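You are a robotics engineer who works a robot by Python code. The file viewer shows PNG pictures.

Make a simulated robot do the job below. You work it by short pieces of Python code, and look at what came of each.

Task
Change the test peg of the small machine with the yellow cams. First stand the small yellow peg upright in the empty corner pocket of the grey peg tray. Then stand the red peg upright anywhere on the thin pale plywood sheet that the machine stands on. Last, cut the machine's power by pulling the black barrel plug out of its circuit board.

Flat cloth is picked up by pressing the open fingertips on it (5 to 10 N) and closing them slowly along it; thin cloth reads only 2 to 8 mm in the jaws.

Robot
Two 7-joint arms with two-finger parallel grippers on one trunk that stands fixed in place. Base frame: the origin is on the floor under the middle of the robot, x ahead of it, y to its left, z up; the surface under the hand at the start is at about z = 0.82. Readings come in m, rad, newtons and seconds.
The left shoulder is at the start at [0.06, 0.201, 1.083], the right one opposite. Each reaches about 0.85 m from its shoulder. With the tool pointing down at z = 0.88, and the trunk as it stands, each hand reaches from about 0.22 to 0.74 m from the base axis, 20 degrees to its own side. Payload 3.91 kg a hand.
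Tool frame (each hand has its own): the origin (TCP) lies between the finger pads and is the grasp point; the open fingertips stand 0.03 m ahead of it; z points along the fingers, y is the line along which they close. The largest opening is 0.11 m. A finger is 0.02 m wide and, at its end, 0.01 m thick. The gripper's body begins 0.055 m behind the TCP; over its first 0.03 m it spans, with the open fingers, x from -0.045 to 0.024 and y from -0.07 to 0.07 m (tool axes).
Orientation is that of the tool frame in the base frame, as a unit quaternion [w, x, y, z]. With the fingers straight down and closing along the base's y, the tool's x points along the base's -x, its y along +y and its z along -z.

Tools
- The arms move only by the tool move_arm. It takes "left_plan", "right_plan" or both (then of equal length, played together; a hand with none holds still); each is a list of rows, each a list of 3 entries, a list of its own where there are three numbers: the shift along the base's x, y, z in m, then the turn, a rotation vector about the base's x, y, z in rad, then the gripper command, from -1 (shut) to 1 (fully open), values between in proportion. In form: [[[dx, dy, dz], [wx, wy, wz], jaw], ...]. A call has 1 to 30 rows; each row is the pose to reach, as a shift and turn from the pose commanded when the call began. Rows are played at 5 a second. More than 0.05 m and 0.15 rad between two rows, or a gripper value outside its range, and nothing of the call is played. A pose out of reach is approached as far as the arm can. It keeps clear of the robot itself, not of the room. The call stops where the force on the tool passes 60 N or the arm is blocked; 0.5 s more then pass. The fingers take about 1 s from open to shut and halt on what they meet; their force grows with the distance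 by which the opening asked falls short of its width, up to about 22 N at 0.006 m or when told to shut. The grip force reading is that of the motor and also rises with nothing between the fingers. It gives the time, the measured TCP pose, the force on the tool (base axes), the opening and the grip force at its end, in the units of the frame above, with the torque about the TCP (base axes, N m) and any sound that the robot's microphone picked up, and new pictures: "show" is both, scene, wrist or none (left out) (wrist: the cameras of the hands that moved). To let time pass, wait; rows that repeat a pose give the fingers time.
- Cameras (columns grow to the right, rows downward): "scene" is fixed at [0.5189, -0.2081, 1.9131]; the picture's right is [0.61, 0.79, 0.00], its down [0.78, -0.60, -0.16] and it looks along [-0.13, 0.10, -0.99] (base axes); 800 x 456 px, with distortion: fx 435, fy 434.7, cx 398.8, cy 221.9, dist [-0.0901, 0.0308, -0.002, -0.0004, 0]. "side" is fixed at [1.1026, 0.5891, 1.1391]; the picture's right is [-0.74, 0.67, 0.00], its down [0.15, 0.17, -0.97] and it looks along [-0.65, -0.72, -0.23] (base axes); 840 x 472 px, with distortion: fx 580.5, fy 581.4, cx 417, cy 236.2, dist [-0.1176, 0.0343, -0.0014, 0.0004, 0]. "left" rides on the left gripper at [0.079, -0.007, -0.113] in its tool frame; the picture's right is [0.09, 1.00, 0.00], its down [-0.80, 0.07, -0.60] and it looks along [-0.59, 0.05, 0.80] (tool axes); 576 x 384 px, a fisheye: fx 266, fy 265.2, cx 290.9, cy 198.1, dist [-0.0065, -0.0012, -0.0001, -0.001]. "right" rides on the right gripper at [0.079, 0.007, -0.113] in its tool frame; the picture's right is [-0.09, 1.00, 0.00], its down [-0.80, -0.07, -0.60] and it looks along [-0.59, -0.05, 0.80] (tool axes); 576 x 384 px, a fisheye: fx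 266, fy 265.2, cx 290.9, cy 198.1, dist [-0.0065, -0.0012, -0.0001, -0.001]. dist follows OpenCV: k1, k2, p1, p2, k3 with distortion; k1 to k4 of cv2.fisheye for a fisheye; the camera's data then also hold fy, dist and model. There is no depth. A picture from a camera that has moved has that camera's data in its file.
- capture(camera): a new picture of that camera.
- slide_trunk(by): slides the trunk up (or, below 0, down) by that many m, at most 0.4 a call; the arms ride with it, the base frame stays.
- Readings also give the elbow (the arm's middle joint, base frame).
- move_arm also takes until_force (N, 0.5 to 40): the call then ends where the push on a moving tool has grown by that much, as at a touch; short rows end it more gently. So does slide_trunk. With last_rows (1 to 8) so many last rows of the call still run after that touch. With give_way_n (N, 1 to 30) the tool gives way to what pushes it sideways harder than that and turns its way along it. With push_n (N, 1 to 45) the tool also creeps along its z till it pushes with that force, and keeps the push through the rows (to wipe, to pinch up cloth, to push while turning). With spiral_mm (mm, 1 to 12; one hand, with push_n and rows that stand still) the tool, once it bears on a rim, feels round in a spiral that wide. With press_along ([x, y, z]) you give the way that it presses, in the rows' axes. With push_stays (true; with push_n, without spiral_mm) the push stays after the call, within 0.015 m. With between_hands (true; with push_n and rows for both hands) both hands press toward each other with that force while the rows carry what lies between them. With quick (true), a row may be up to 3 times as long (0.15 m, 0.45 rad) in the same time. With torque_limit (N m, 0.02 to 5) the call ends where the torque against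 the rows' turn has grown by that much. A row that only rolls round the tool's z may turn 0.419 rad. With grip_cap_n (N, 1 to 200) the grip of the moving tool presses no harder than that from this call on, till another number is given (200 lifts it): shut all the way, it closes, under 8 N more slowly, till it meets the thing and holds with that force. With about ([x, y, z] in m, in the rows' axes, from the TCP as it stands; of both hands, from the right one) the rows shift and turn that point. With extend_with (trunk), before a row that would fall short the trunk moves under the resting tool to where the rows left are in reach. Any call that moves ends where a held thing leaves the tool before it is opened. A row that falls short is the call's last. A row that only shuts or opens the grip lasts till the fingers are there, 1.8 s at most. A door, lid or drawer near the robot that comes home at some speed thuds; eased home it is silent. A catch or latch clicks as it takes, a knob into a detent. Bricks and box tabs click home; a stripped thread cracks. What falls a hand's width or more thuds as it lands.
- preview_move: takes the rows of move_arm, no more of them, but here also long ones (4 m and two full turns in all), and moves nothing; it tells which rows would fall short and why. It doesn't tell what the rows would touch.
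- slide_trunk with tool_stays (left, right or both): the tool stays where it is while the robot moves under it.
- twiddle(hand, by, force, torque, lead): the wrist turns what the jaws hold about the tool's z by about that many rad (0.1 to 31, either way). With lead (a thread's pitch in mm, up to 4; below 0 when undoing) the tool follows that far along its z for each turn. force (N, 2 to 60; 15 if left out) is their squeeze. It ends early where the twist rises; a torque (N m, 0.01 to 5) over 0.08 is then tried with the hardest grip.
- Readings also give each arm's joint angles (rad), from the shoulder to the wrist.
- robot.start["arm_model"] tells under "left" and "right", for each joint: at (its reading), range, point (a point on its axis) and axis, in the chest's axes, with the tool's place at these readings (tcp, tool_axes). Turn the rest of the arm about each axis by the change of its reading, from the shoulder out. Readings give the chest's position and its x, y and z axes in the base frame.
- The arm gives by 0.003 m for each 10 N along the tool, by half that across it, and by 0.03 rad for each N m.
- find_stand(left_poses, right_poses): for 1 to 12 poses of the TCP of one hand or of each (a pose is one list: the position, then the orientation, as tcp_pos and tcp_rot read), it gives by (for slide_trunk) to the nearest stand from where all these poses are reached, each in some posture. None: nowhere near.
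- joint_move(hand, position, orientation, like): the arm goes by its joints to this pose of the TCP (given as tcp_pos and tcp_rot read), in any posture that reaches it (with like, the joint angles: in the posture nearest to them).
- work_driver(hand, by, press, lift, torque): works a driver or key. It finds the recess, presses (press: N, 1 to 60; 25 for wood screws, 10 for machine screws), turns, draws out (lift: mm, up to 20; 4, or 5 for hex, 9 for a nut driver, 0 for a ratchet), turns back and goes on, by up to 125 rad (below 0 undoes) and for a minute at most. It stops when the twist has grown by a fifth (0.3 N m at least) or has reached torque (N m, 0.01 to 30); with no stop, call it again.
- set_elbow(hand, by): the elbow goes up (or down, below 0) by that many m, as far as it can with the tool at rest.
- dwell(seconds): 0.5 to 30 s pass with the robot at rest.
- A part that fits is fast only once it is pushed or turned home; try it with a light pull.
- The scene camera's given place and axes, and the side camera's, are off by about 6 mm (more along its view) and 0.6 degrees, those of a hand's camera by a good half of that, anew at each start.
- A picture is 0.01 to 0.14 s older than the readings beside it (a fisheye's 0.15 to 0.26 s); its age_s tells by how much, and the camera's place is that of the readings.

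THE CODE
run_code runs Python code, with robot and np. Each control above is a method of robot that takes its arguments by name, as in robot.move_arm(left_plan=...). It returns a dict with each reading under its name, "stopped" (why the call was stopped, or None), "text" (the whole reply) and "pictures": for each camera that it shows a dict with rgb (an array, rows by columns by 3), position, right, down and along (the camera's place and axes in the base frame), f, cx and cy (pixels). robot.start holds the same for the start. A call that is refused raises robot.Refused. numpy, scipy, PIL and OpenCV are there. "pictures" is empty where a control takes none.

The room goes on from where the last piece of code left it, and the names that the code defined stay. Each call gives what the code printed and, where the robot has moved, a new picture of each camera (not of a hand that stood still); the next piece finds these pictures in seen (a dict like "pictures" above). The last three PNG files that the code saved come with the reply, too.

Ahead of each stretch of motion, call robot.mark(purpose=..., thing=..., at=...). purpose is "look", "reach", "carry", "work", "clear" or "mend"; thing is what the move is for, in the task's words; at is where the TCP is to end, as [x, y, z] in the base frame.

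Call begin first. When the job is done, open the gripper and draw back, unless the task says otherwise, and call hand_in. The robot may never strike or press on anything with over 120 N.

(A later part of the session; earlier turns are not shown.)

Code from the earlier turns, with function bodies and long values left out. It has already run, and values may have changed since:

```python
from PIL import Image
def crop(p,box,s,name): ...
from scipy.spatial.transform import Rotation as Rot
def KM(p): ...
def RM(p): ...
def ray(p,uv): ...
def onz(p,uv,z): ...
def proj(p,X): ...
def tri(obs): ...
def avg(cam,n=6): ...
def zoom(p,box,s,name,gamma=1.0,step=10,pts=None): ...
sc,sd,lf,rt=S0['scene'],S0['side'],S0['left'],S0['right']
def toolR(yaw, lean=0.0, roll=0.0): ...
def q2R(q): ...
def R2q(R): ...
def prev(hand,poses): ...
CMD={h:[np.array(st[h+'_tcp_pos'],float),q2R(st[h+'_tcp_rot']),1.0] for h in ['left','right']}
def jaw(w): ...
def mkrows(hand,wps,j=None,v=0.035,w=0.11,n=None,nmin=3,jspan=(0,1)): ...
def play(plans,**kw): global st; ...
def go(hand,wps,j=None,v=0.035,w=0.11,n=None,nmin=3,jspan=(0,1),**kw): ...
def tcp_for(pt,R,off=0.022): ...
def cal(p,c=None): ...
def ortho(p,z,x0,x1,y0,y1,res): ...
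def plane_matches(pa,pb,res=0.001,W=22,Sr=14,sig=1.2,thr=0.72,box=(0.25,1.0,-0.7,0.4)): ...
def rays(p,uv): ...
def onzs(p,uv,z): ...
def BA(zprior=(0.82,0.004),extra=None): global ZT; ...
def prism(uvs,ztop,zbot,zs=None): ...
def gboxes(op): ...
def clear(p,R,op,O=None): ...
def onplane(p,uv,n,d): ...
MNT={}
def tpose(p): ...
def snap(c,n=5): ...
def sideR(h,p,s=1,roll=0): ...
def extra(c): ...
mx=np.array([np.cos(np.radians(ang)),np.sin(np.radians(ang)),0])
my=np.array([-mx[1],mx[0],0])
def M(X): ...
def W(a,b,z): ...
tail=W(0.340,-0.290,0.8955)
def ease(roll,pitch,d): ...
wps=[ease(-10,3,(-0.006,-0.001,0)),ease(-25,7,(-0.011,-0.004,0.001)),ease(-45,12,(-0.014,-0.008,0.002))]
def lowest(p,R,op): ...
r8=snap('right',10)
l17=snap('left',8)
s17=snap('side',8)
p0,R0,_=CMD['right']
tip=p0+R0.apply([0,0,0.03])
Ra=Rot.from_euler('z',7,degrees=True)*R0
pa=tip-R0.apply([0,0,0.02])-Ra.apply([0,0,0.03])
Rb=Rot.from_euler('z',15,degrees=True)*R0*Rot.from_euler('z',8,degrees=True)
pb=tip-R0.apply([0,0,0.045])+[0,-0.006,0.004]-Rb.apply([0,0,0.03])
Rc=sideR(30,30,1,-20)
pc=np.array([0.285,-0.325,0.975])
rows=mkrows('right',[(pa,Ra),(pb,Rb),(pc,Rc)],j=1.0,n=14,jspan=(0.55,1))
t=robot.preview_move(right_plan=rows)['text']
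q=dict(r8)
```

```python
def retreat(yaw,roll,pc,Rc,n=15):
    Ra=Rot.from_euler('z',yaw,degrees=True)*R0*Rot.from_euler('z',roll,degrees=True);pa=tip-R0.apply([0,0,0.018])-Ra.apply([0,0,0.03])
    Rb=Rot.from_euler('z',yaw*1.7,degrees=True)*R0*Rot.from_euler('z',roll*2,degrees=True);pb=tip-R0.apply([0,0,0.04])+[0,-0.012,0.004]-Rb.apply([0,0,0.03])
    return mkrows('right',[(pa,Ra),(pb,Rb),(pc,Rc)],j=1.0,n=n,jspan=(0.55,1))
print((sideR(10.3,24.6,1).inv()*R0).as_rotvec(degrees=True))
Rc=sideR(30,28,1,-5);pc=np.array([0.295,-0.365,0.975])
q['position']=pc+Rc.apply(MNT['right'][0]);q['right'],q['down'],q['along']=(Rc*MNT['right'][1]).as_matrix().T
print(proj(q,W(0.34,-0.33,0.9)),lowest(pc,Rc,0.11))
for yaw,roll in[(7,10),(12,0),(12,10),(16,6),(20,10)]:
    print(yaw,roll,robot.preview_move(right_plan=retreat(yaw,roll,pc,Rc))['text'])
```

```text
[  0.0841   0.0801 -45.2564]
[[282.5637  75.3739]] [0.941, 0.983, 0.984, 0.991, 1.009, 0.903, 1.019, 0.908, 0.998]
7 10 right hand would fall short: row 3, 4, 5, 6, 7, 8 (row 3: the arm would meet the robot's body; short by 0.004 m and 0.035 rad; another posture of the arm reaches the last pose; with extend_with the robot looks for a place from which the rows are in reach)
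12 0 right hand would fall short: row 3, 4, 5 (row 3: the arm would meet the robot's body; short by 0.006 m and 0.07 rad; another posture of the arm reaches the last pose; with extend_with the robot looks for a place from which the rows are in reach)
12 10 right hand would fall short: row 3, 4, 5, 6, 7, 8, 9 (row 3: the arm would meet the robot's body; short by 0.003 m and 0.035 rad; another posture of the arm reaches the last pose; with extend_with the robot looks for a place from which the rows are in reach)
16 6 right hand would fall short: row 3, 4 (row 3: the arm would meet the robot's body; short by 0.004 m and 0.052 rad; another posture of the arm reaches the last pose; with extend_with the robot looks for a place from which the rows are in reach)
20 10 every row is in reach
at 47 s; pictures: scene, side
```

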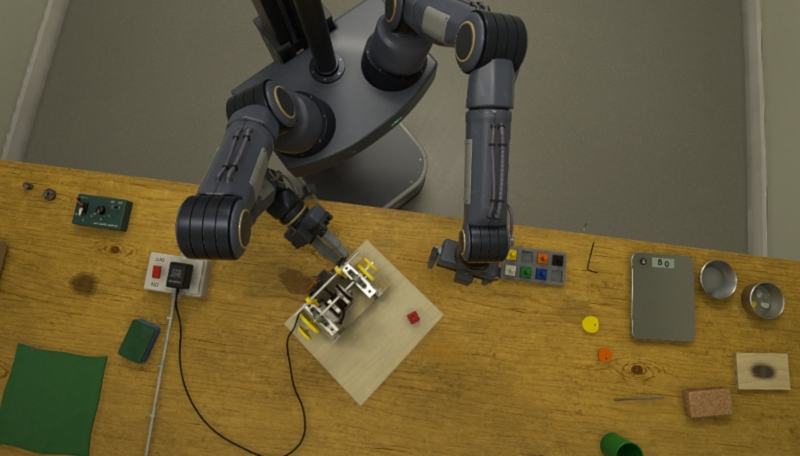

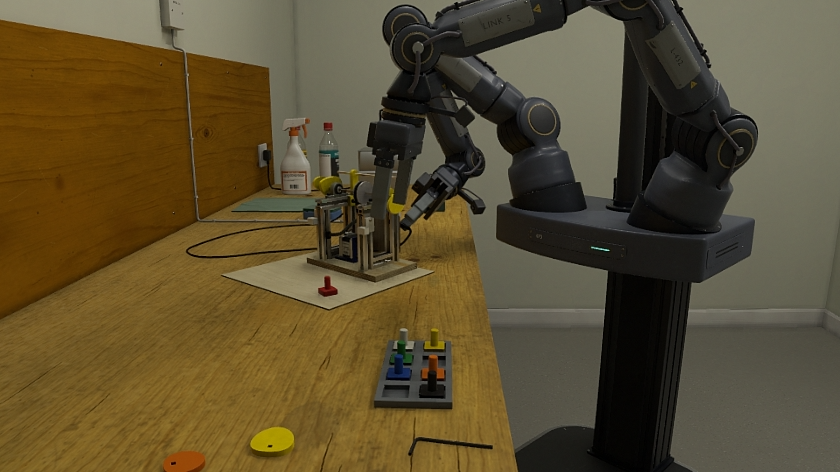

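```python
Rc=sideR(45,27,1,-15);pc=np.array([0.305,-0.36,0.975])
rows=retreat(20,10,pc,Rc,14)
O=np.array([W(0.323,b,z) for b in np.arange(-0.42,-0.352,0.003) for z in np.arange(0.87,0.923,0.003)]+[W(0.349,b,z) for b in np.arange(-0.44,-0.3,0.003) for z in np.arange(0.83,1.01,0.003)])
cl=[round(float(clear(p0+np.array(r_[0]),Rot.from_rotvec(r_[1])*R0,(r_[2]+1)*0.055,O).min()),4) for r_ in rows];print(clear(p0,R0,0.024,O).min(),cl)
t=robot.preview_move(right_plan=rows)['text'];print(t)
if 'every row' in t and min(cl)>0.004:
    robot.mark(purpose='clear',thing='black barrel plug',at=[float(x) for x in pc])
    r=play({'right':rows})
    r9=snap('right',12);l18=snap('left',8);sc9=snap('scene',8)
    u,v=proj(cal(r9),W(0.34,-0.335,0.895))[0].astype(int)
    zoom(r9,(u-70,max(0,v-50),u+70,v+80),9,'a.png',0.5)
    zoom(l18,(20,85,130,190),10,'b.png',0.6)
    zoom(sc9,(290,230,400,330),10,'c.png',0.6)
```

```text
0.005317320962236402 [0.0057, 0.0072, 0.0102, 0.0141, 0.0187, 0.0211, 0.0216, 0.0213, 0.0221, 0.0285, 0.0388, 0.0493, 0.0566, 0.0601]
every row is in reach
right cmd [ 0.305 -0.36   0.975] rot err [ 0.0058  0.0019 -0.0052]
time: 50.2
left_tcp_pos: [0.5624, -0.0697, 1.0101]
left_tcp_rot: [0.078, 0.46, 0.884, -0.04]
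left_ft_force: [-0.7, -0.5, 0.1]
left_ft_torque: [0.01, -0.01, 0.03]
left_opening: 0.1095
left_finger_force: 0.2
left_joint angles: [-0.492, 0.969, 0.038, 1.117, -0.293, 1.086, -0.321]
left_elbow: [0.3065, 0.1429, 1.3076]
right_tcp_pos: [0.3006, -0.36, 0.976]
right_tcp_rot: [0.261, 0.224, 0.822, 0.454]
right_ft_force: [0.0, 0.4, 0.0]
right_ft_torque: [-0.02, -0.01, 0.02]
right_opening: 0.1093
right_finger_force: 0.1
right_joint angles: [0.48, 0.401, -0.834, 2.161, 1.115, 1.414, -1.559]
right_elbow: [0.1785, -0.3647, 1.3551]
right joints allow a turn about the tool's z of: [4.712, -1.396]
trunk travel left (down, up): [-0.528, 0.062]
chest position: [0.0018, -0.0018, 1.0845]
chest axes: [[1.0, 0.0, -0.0018], [0.0, 1.0, 0.0013], [0.0018, -0.0013, 1.0]]
at 50 s; pictures: scene, right, side, a.png, b.png, c.png
```

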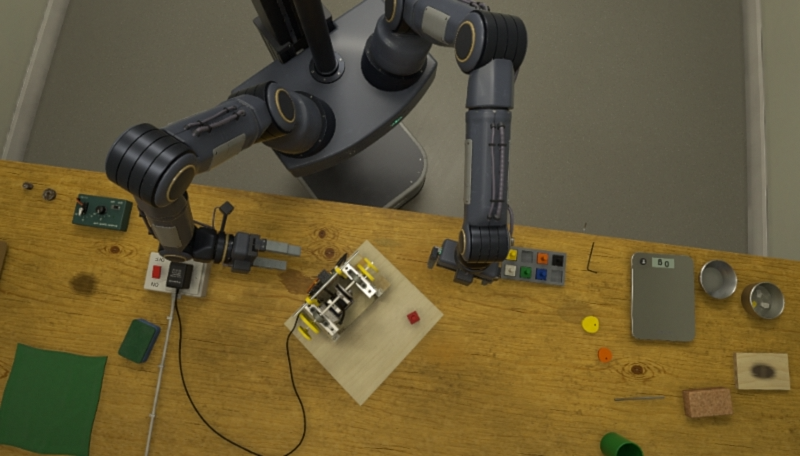

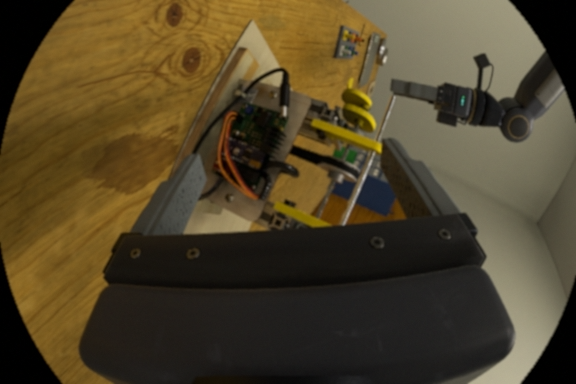

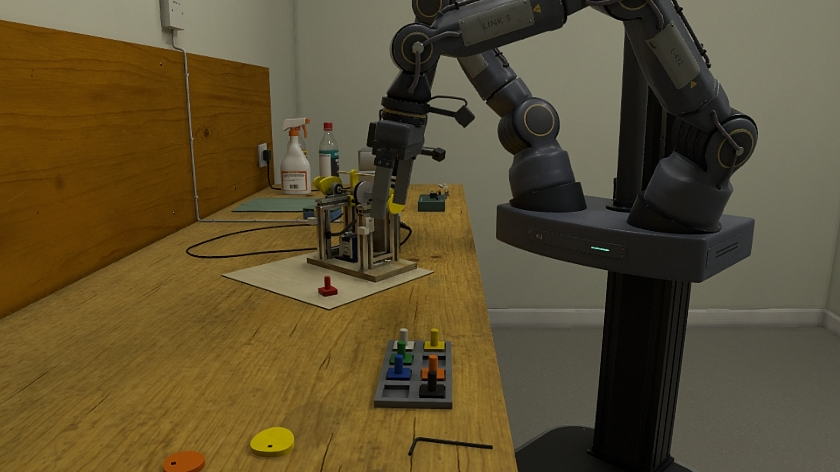

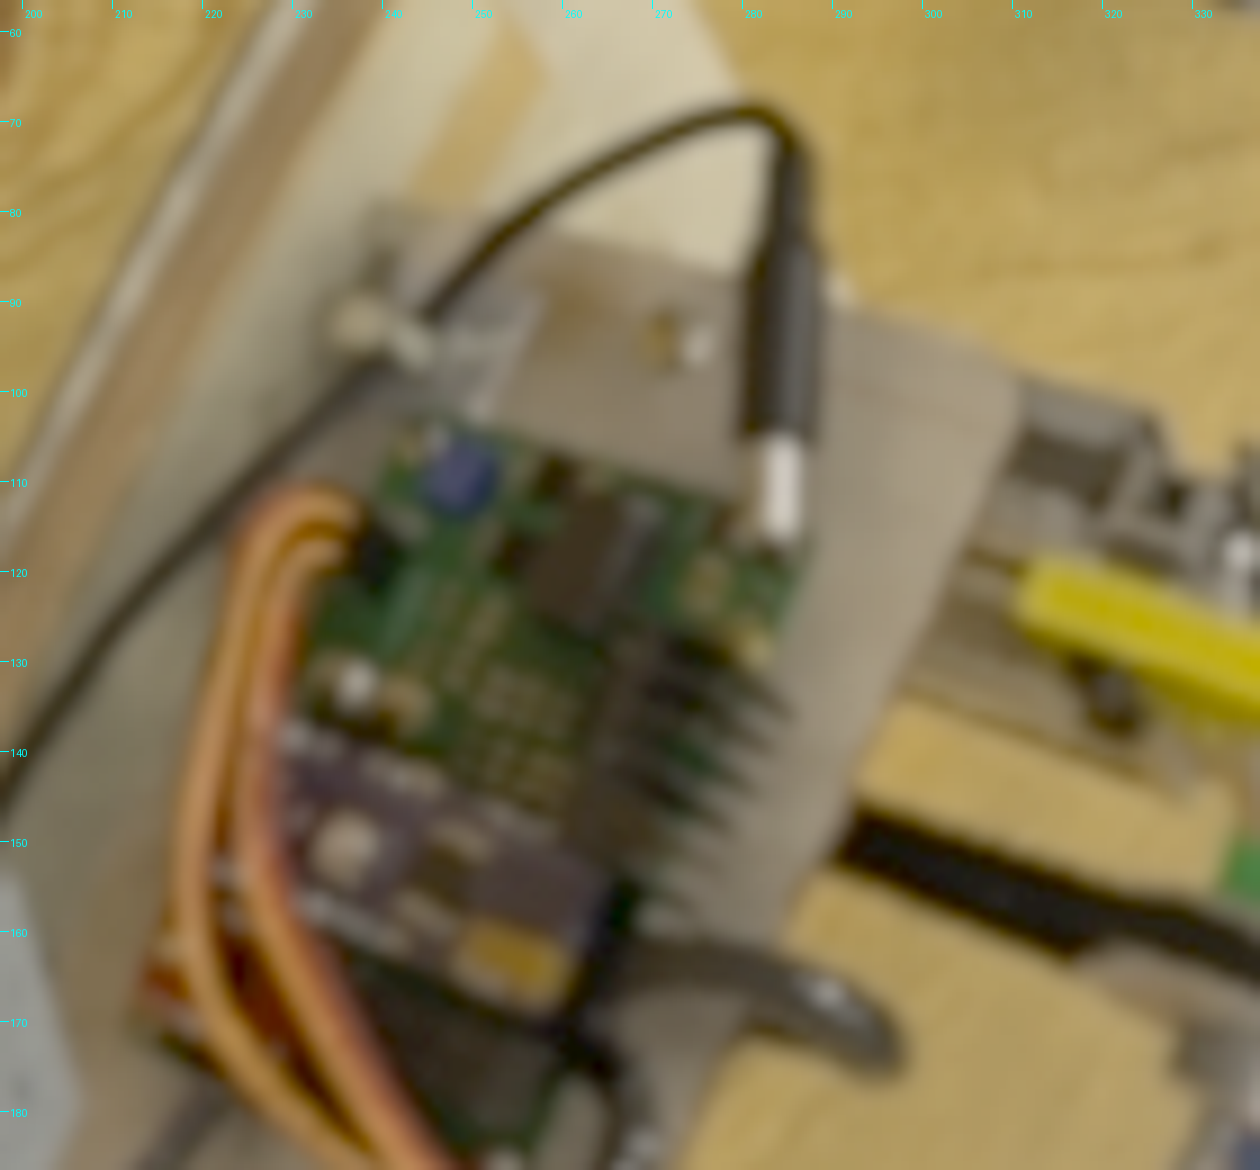

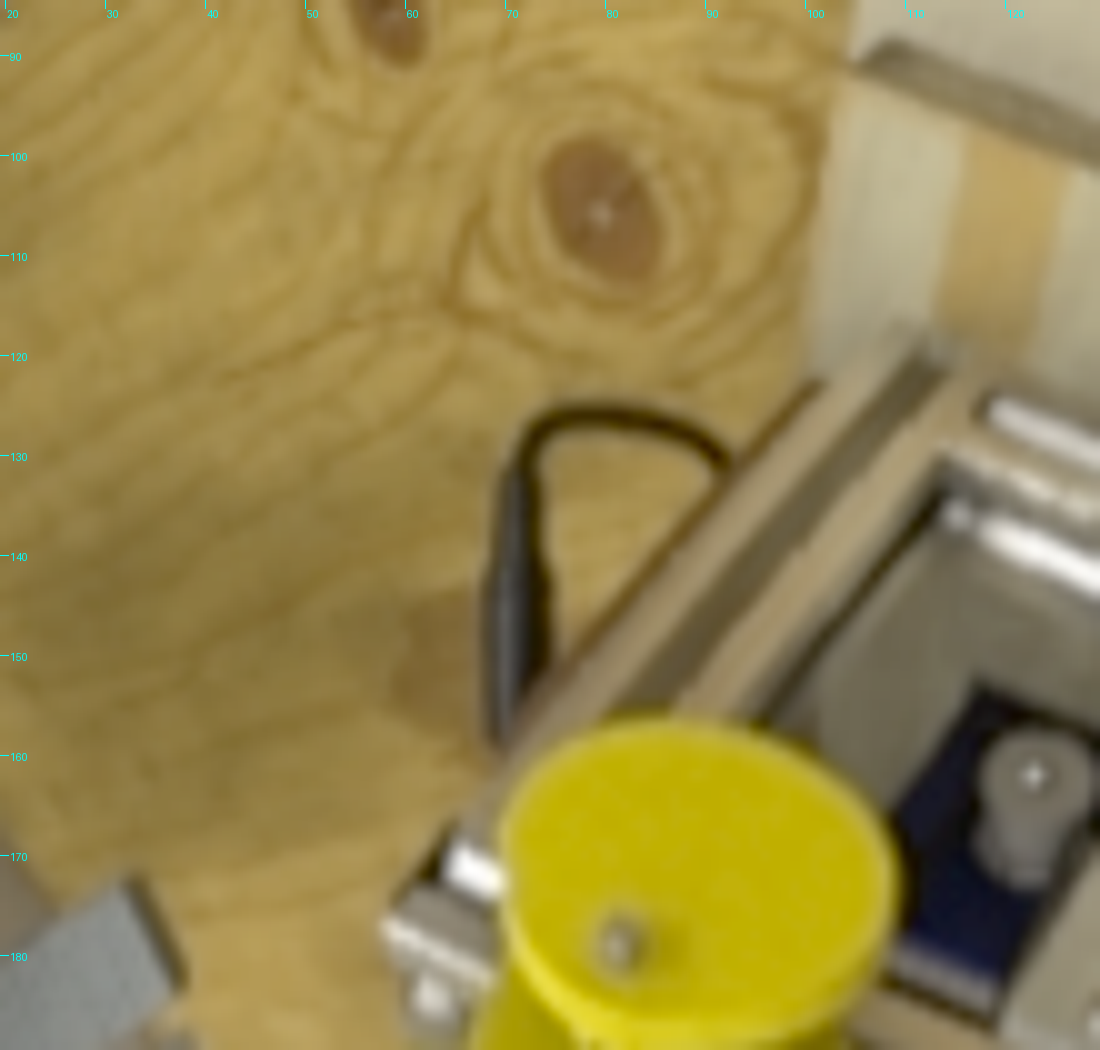

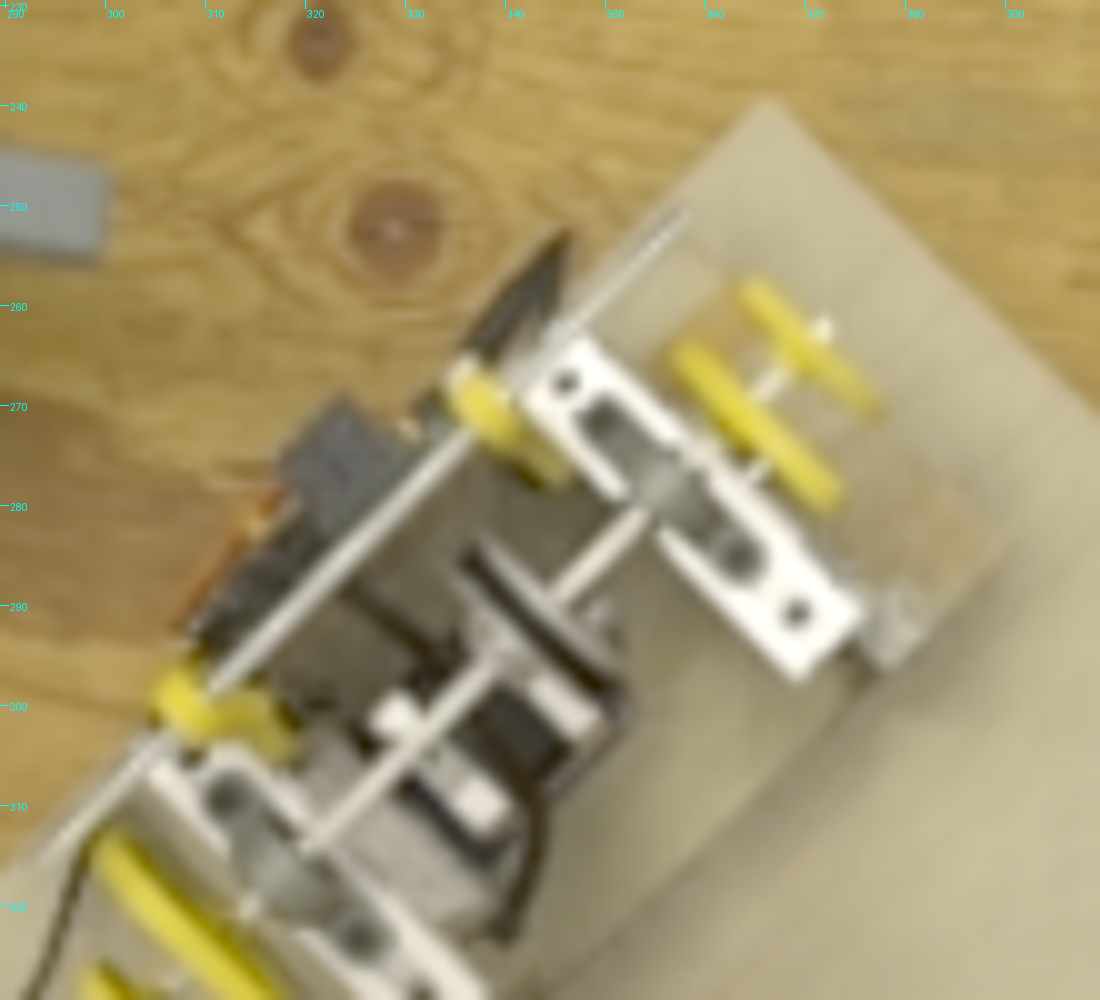

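```python
r=robot.dwell(seconds=2)
rA=snap('right',8);lA=snap('left',8);scA=snap('scene',8);sdA=snap('side',8)
print('plug area change',np.abs(rA['rgb'][60:125,265:300].astype(float)-r9['rgb'][60:125,265:300]).mean())
print('tip to jack',np.linalg.norm(onplane(cal(rA),(284,117),mx,0.342)-onplane(cal(rA),(266,112),mx,0.340)))
print('machine shift',onz(cal(scA),(358.5,250.6),1.001)-onz(cal(scA),(356.5,251.5),1.001),onz(cal(scA),(293,315.8),1.001)-onz(cal(scA),(293.3,316.8),1.001))
d=np.abs(scA['rgb'].astype(float)-sc['rgb']).max(2)
Image.fromarray(np.clip(d*4,0,255).astype(np.uint8)).resize((1400,798)).save('a.png')
zoom(sdA,(290,250,470,420),6,'b.png',0.7)
zoom(lA,(390,0,540,100),8,'c.png',0.7)
```

```text
plug area change 8.101684981684981
tip to jack 0.01890161346142772
machine shift [0.0011 0.0045 0.    ] [-0.002   0.0007  0.    ]
at 52 s; pictures: scene, side, a.png, b.png, c.png
```

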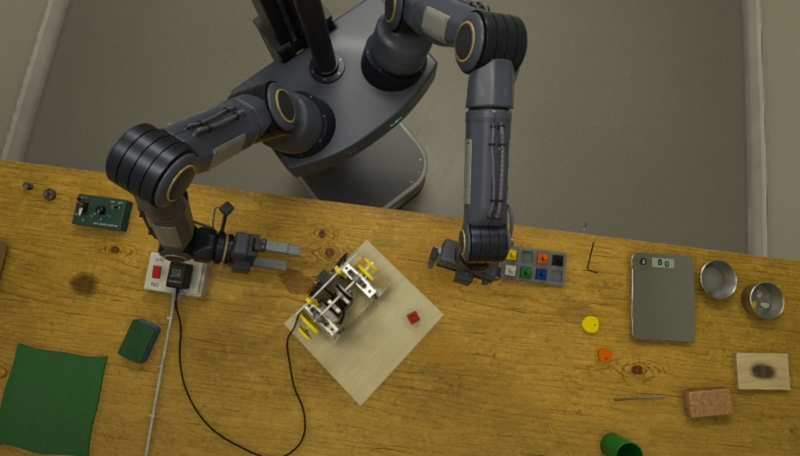

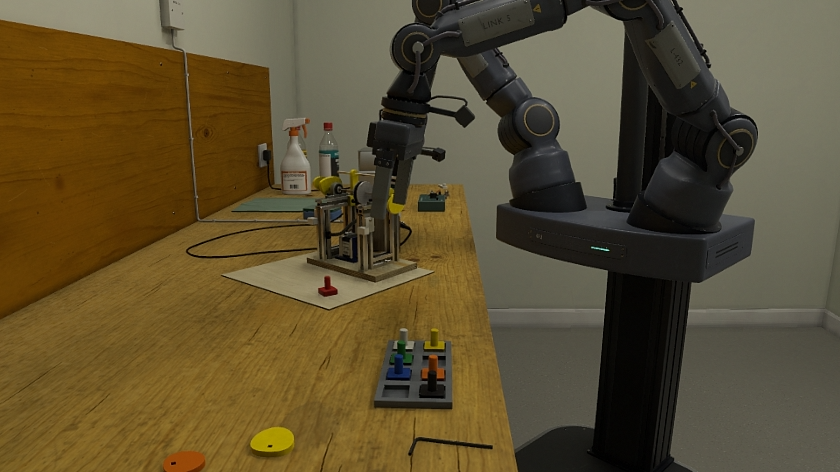

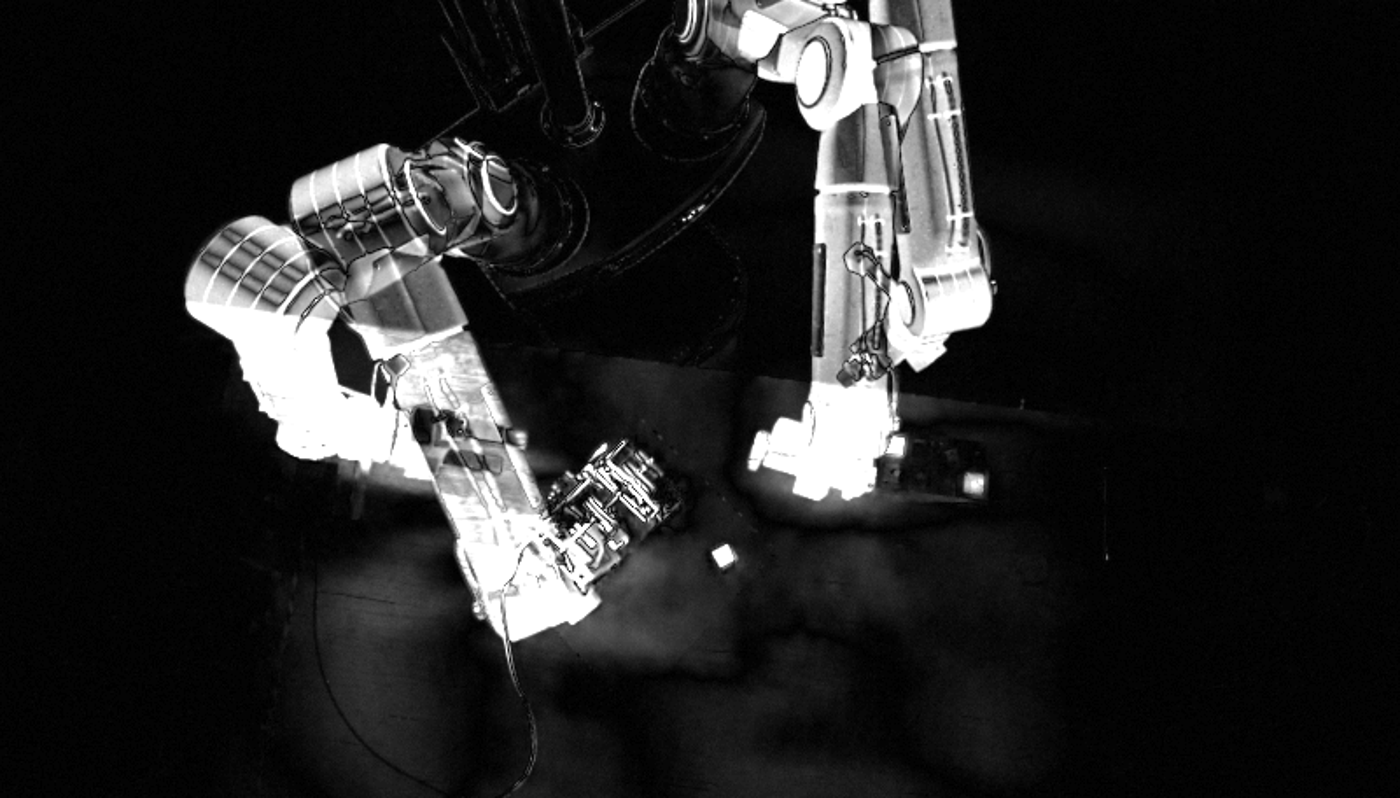

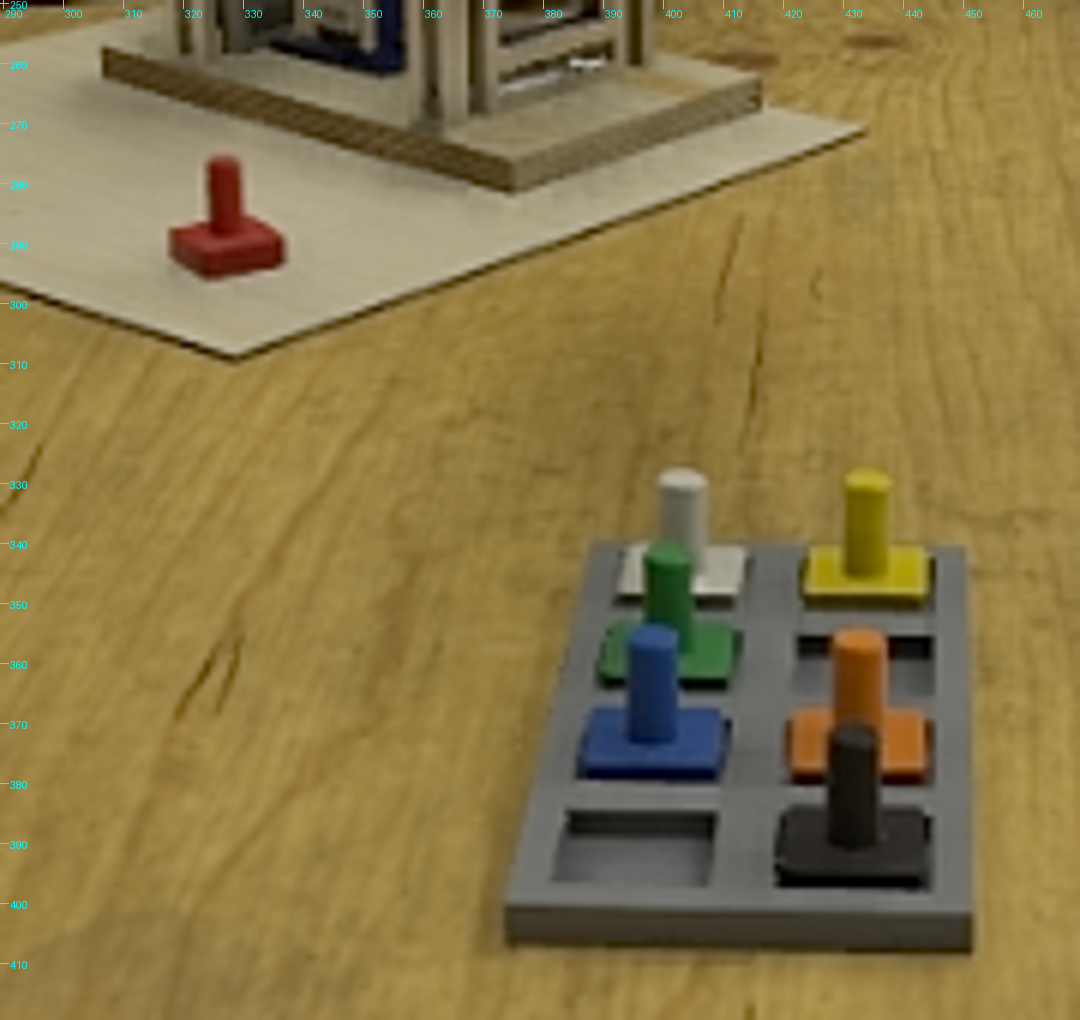

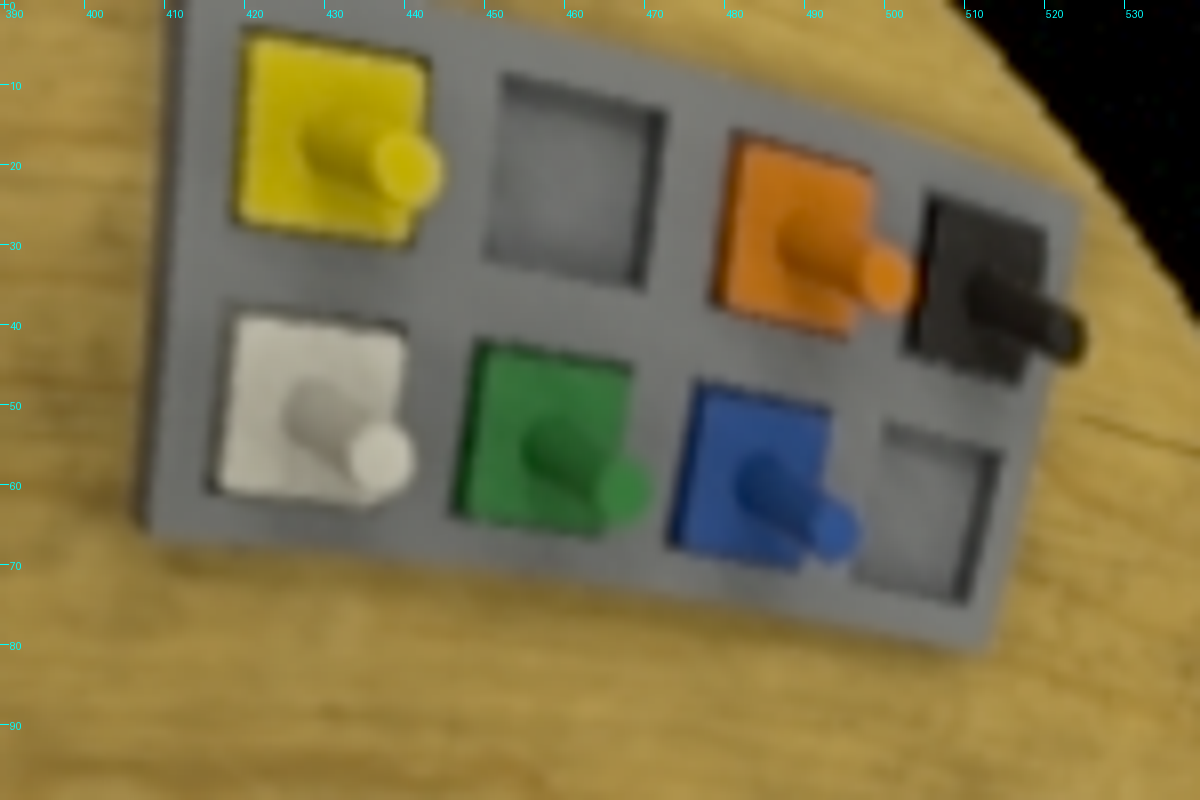

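```python
zoom(rA,(198,57,338,187),9,'a.png',0.5)
zoom(lA,(20,85,130,190),10,'b.png',0.6)
print(np.abs(lA['rgb'][120:160,60:95].astype(float)-l18['rgb'][120:160,60:95]).mean(),rA['position']-r9['position'])
```

```text
1.315 [ 0.0003 -0.0001 -0.0001]
at 52 s; pictures: a.png, b.png
```

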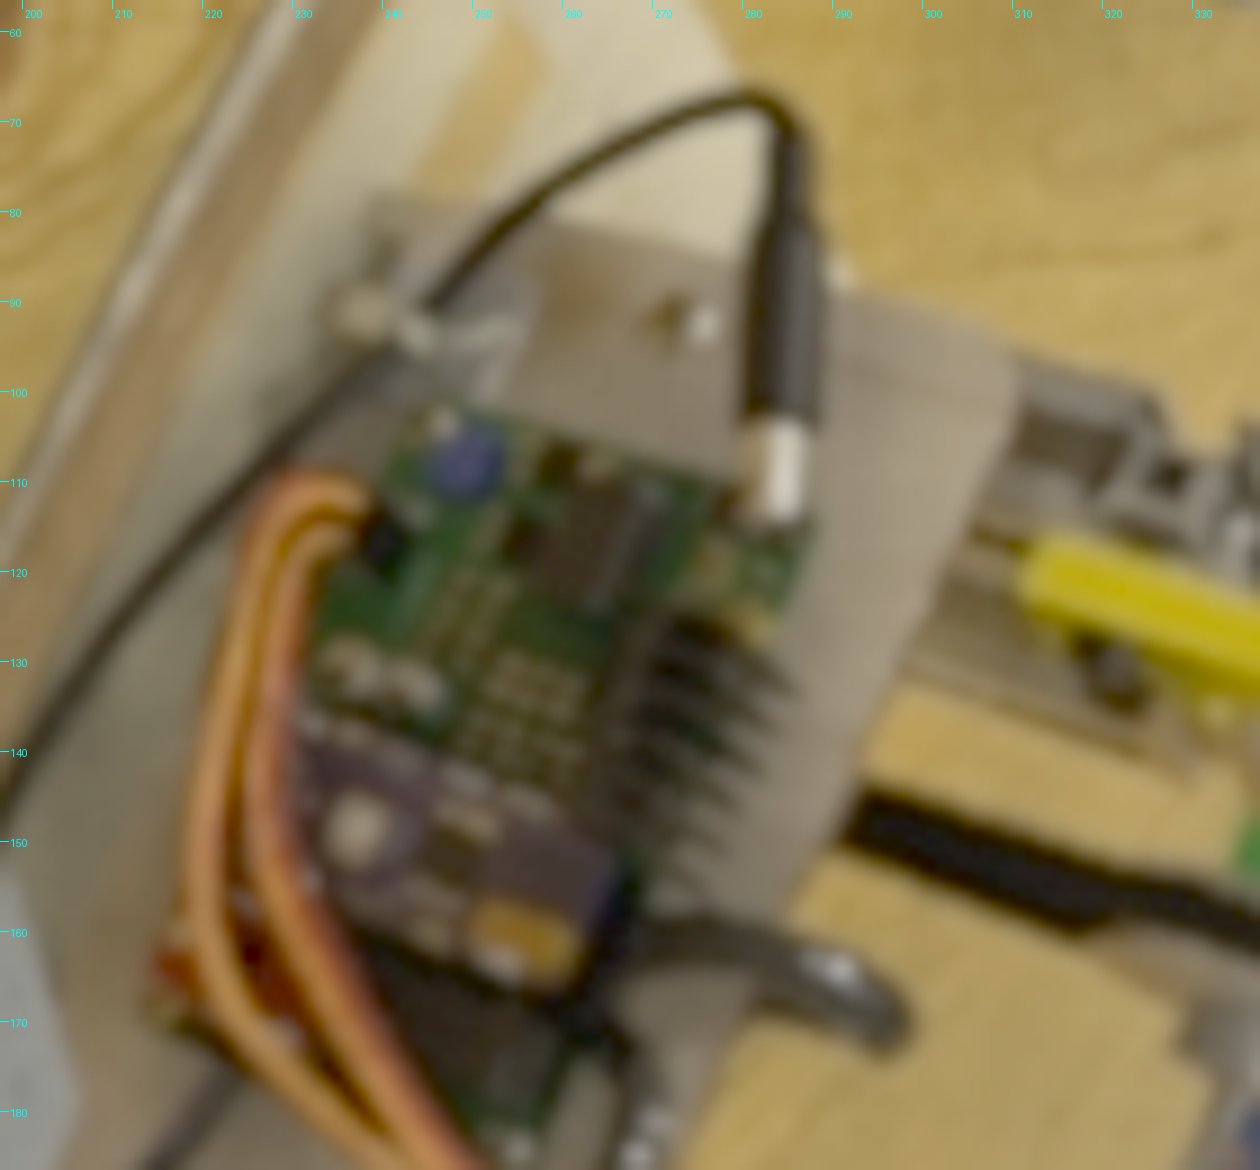

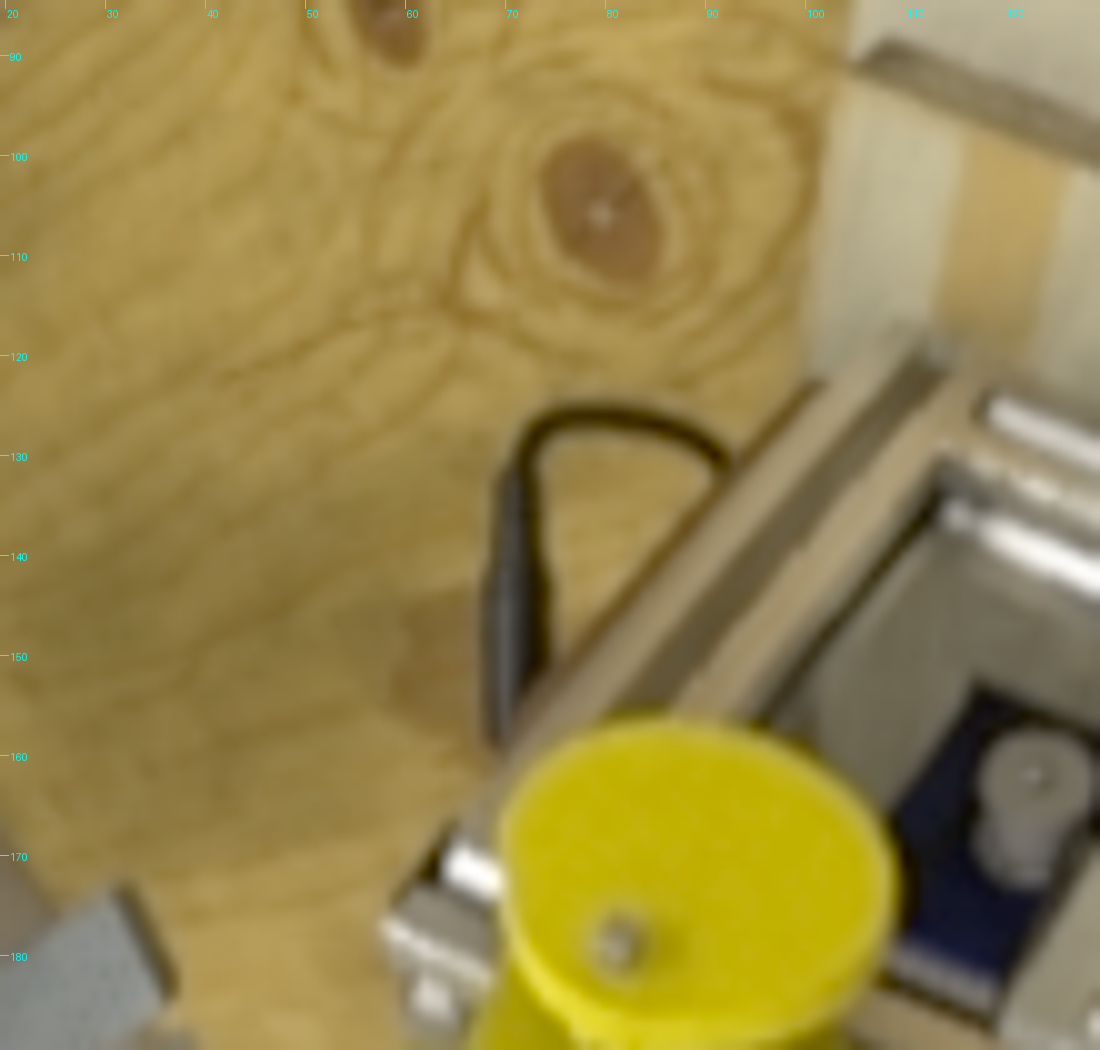

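Request:
hand_in()

```text
Handed in.
```

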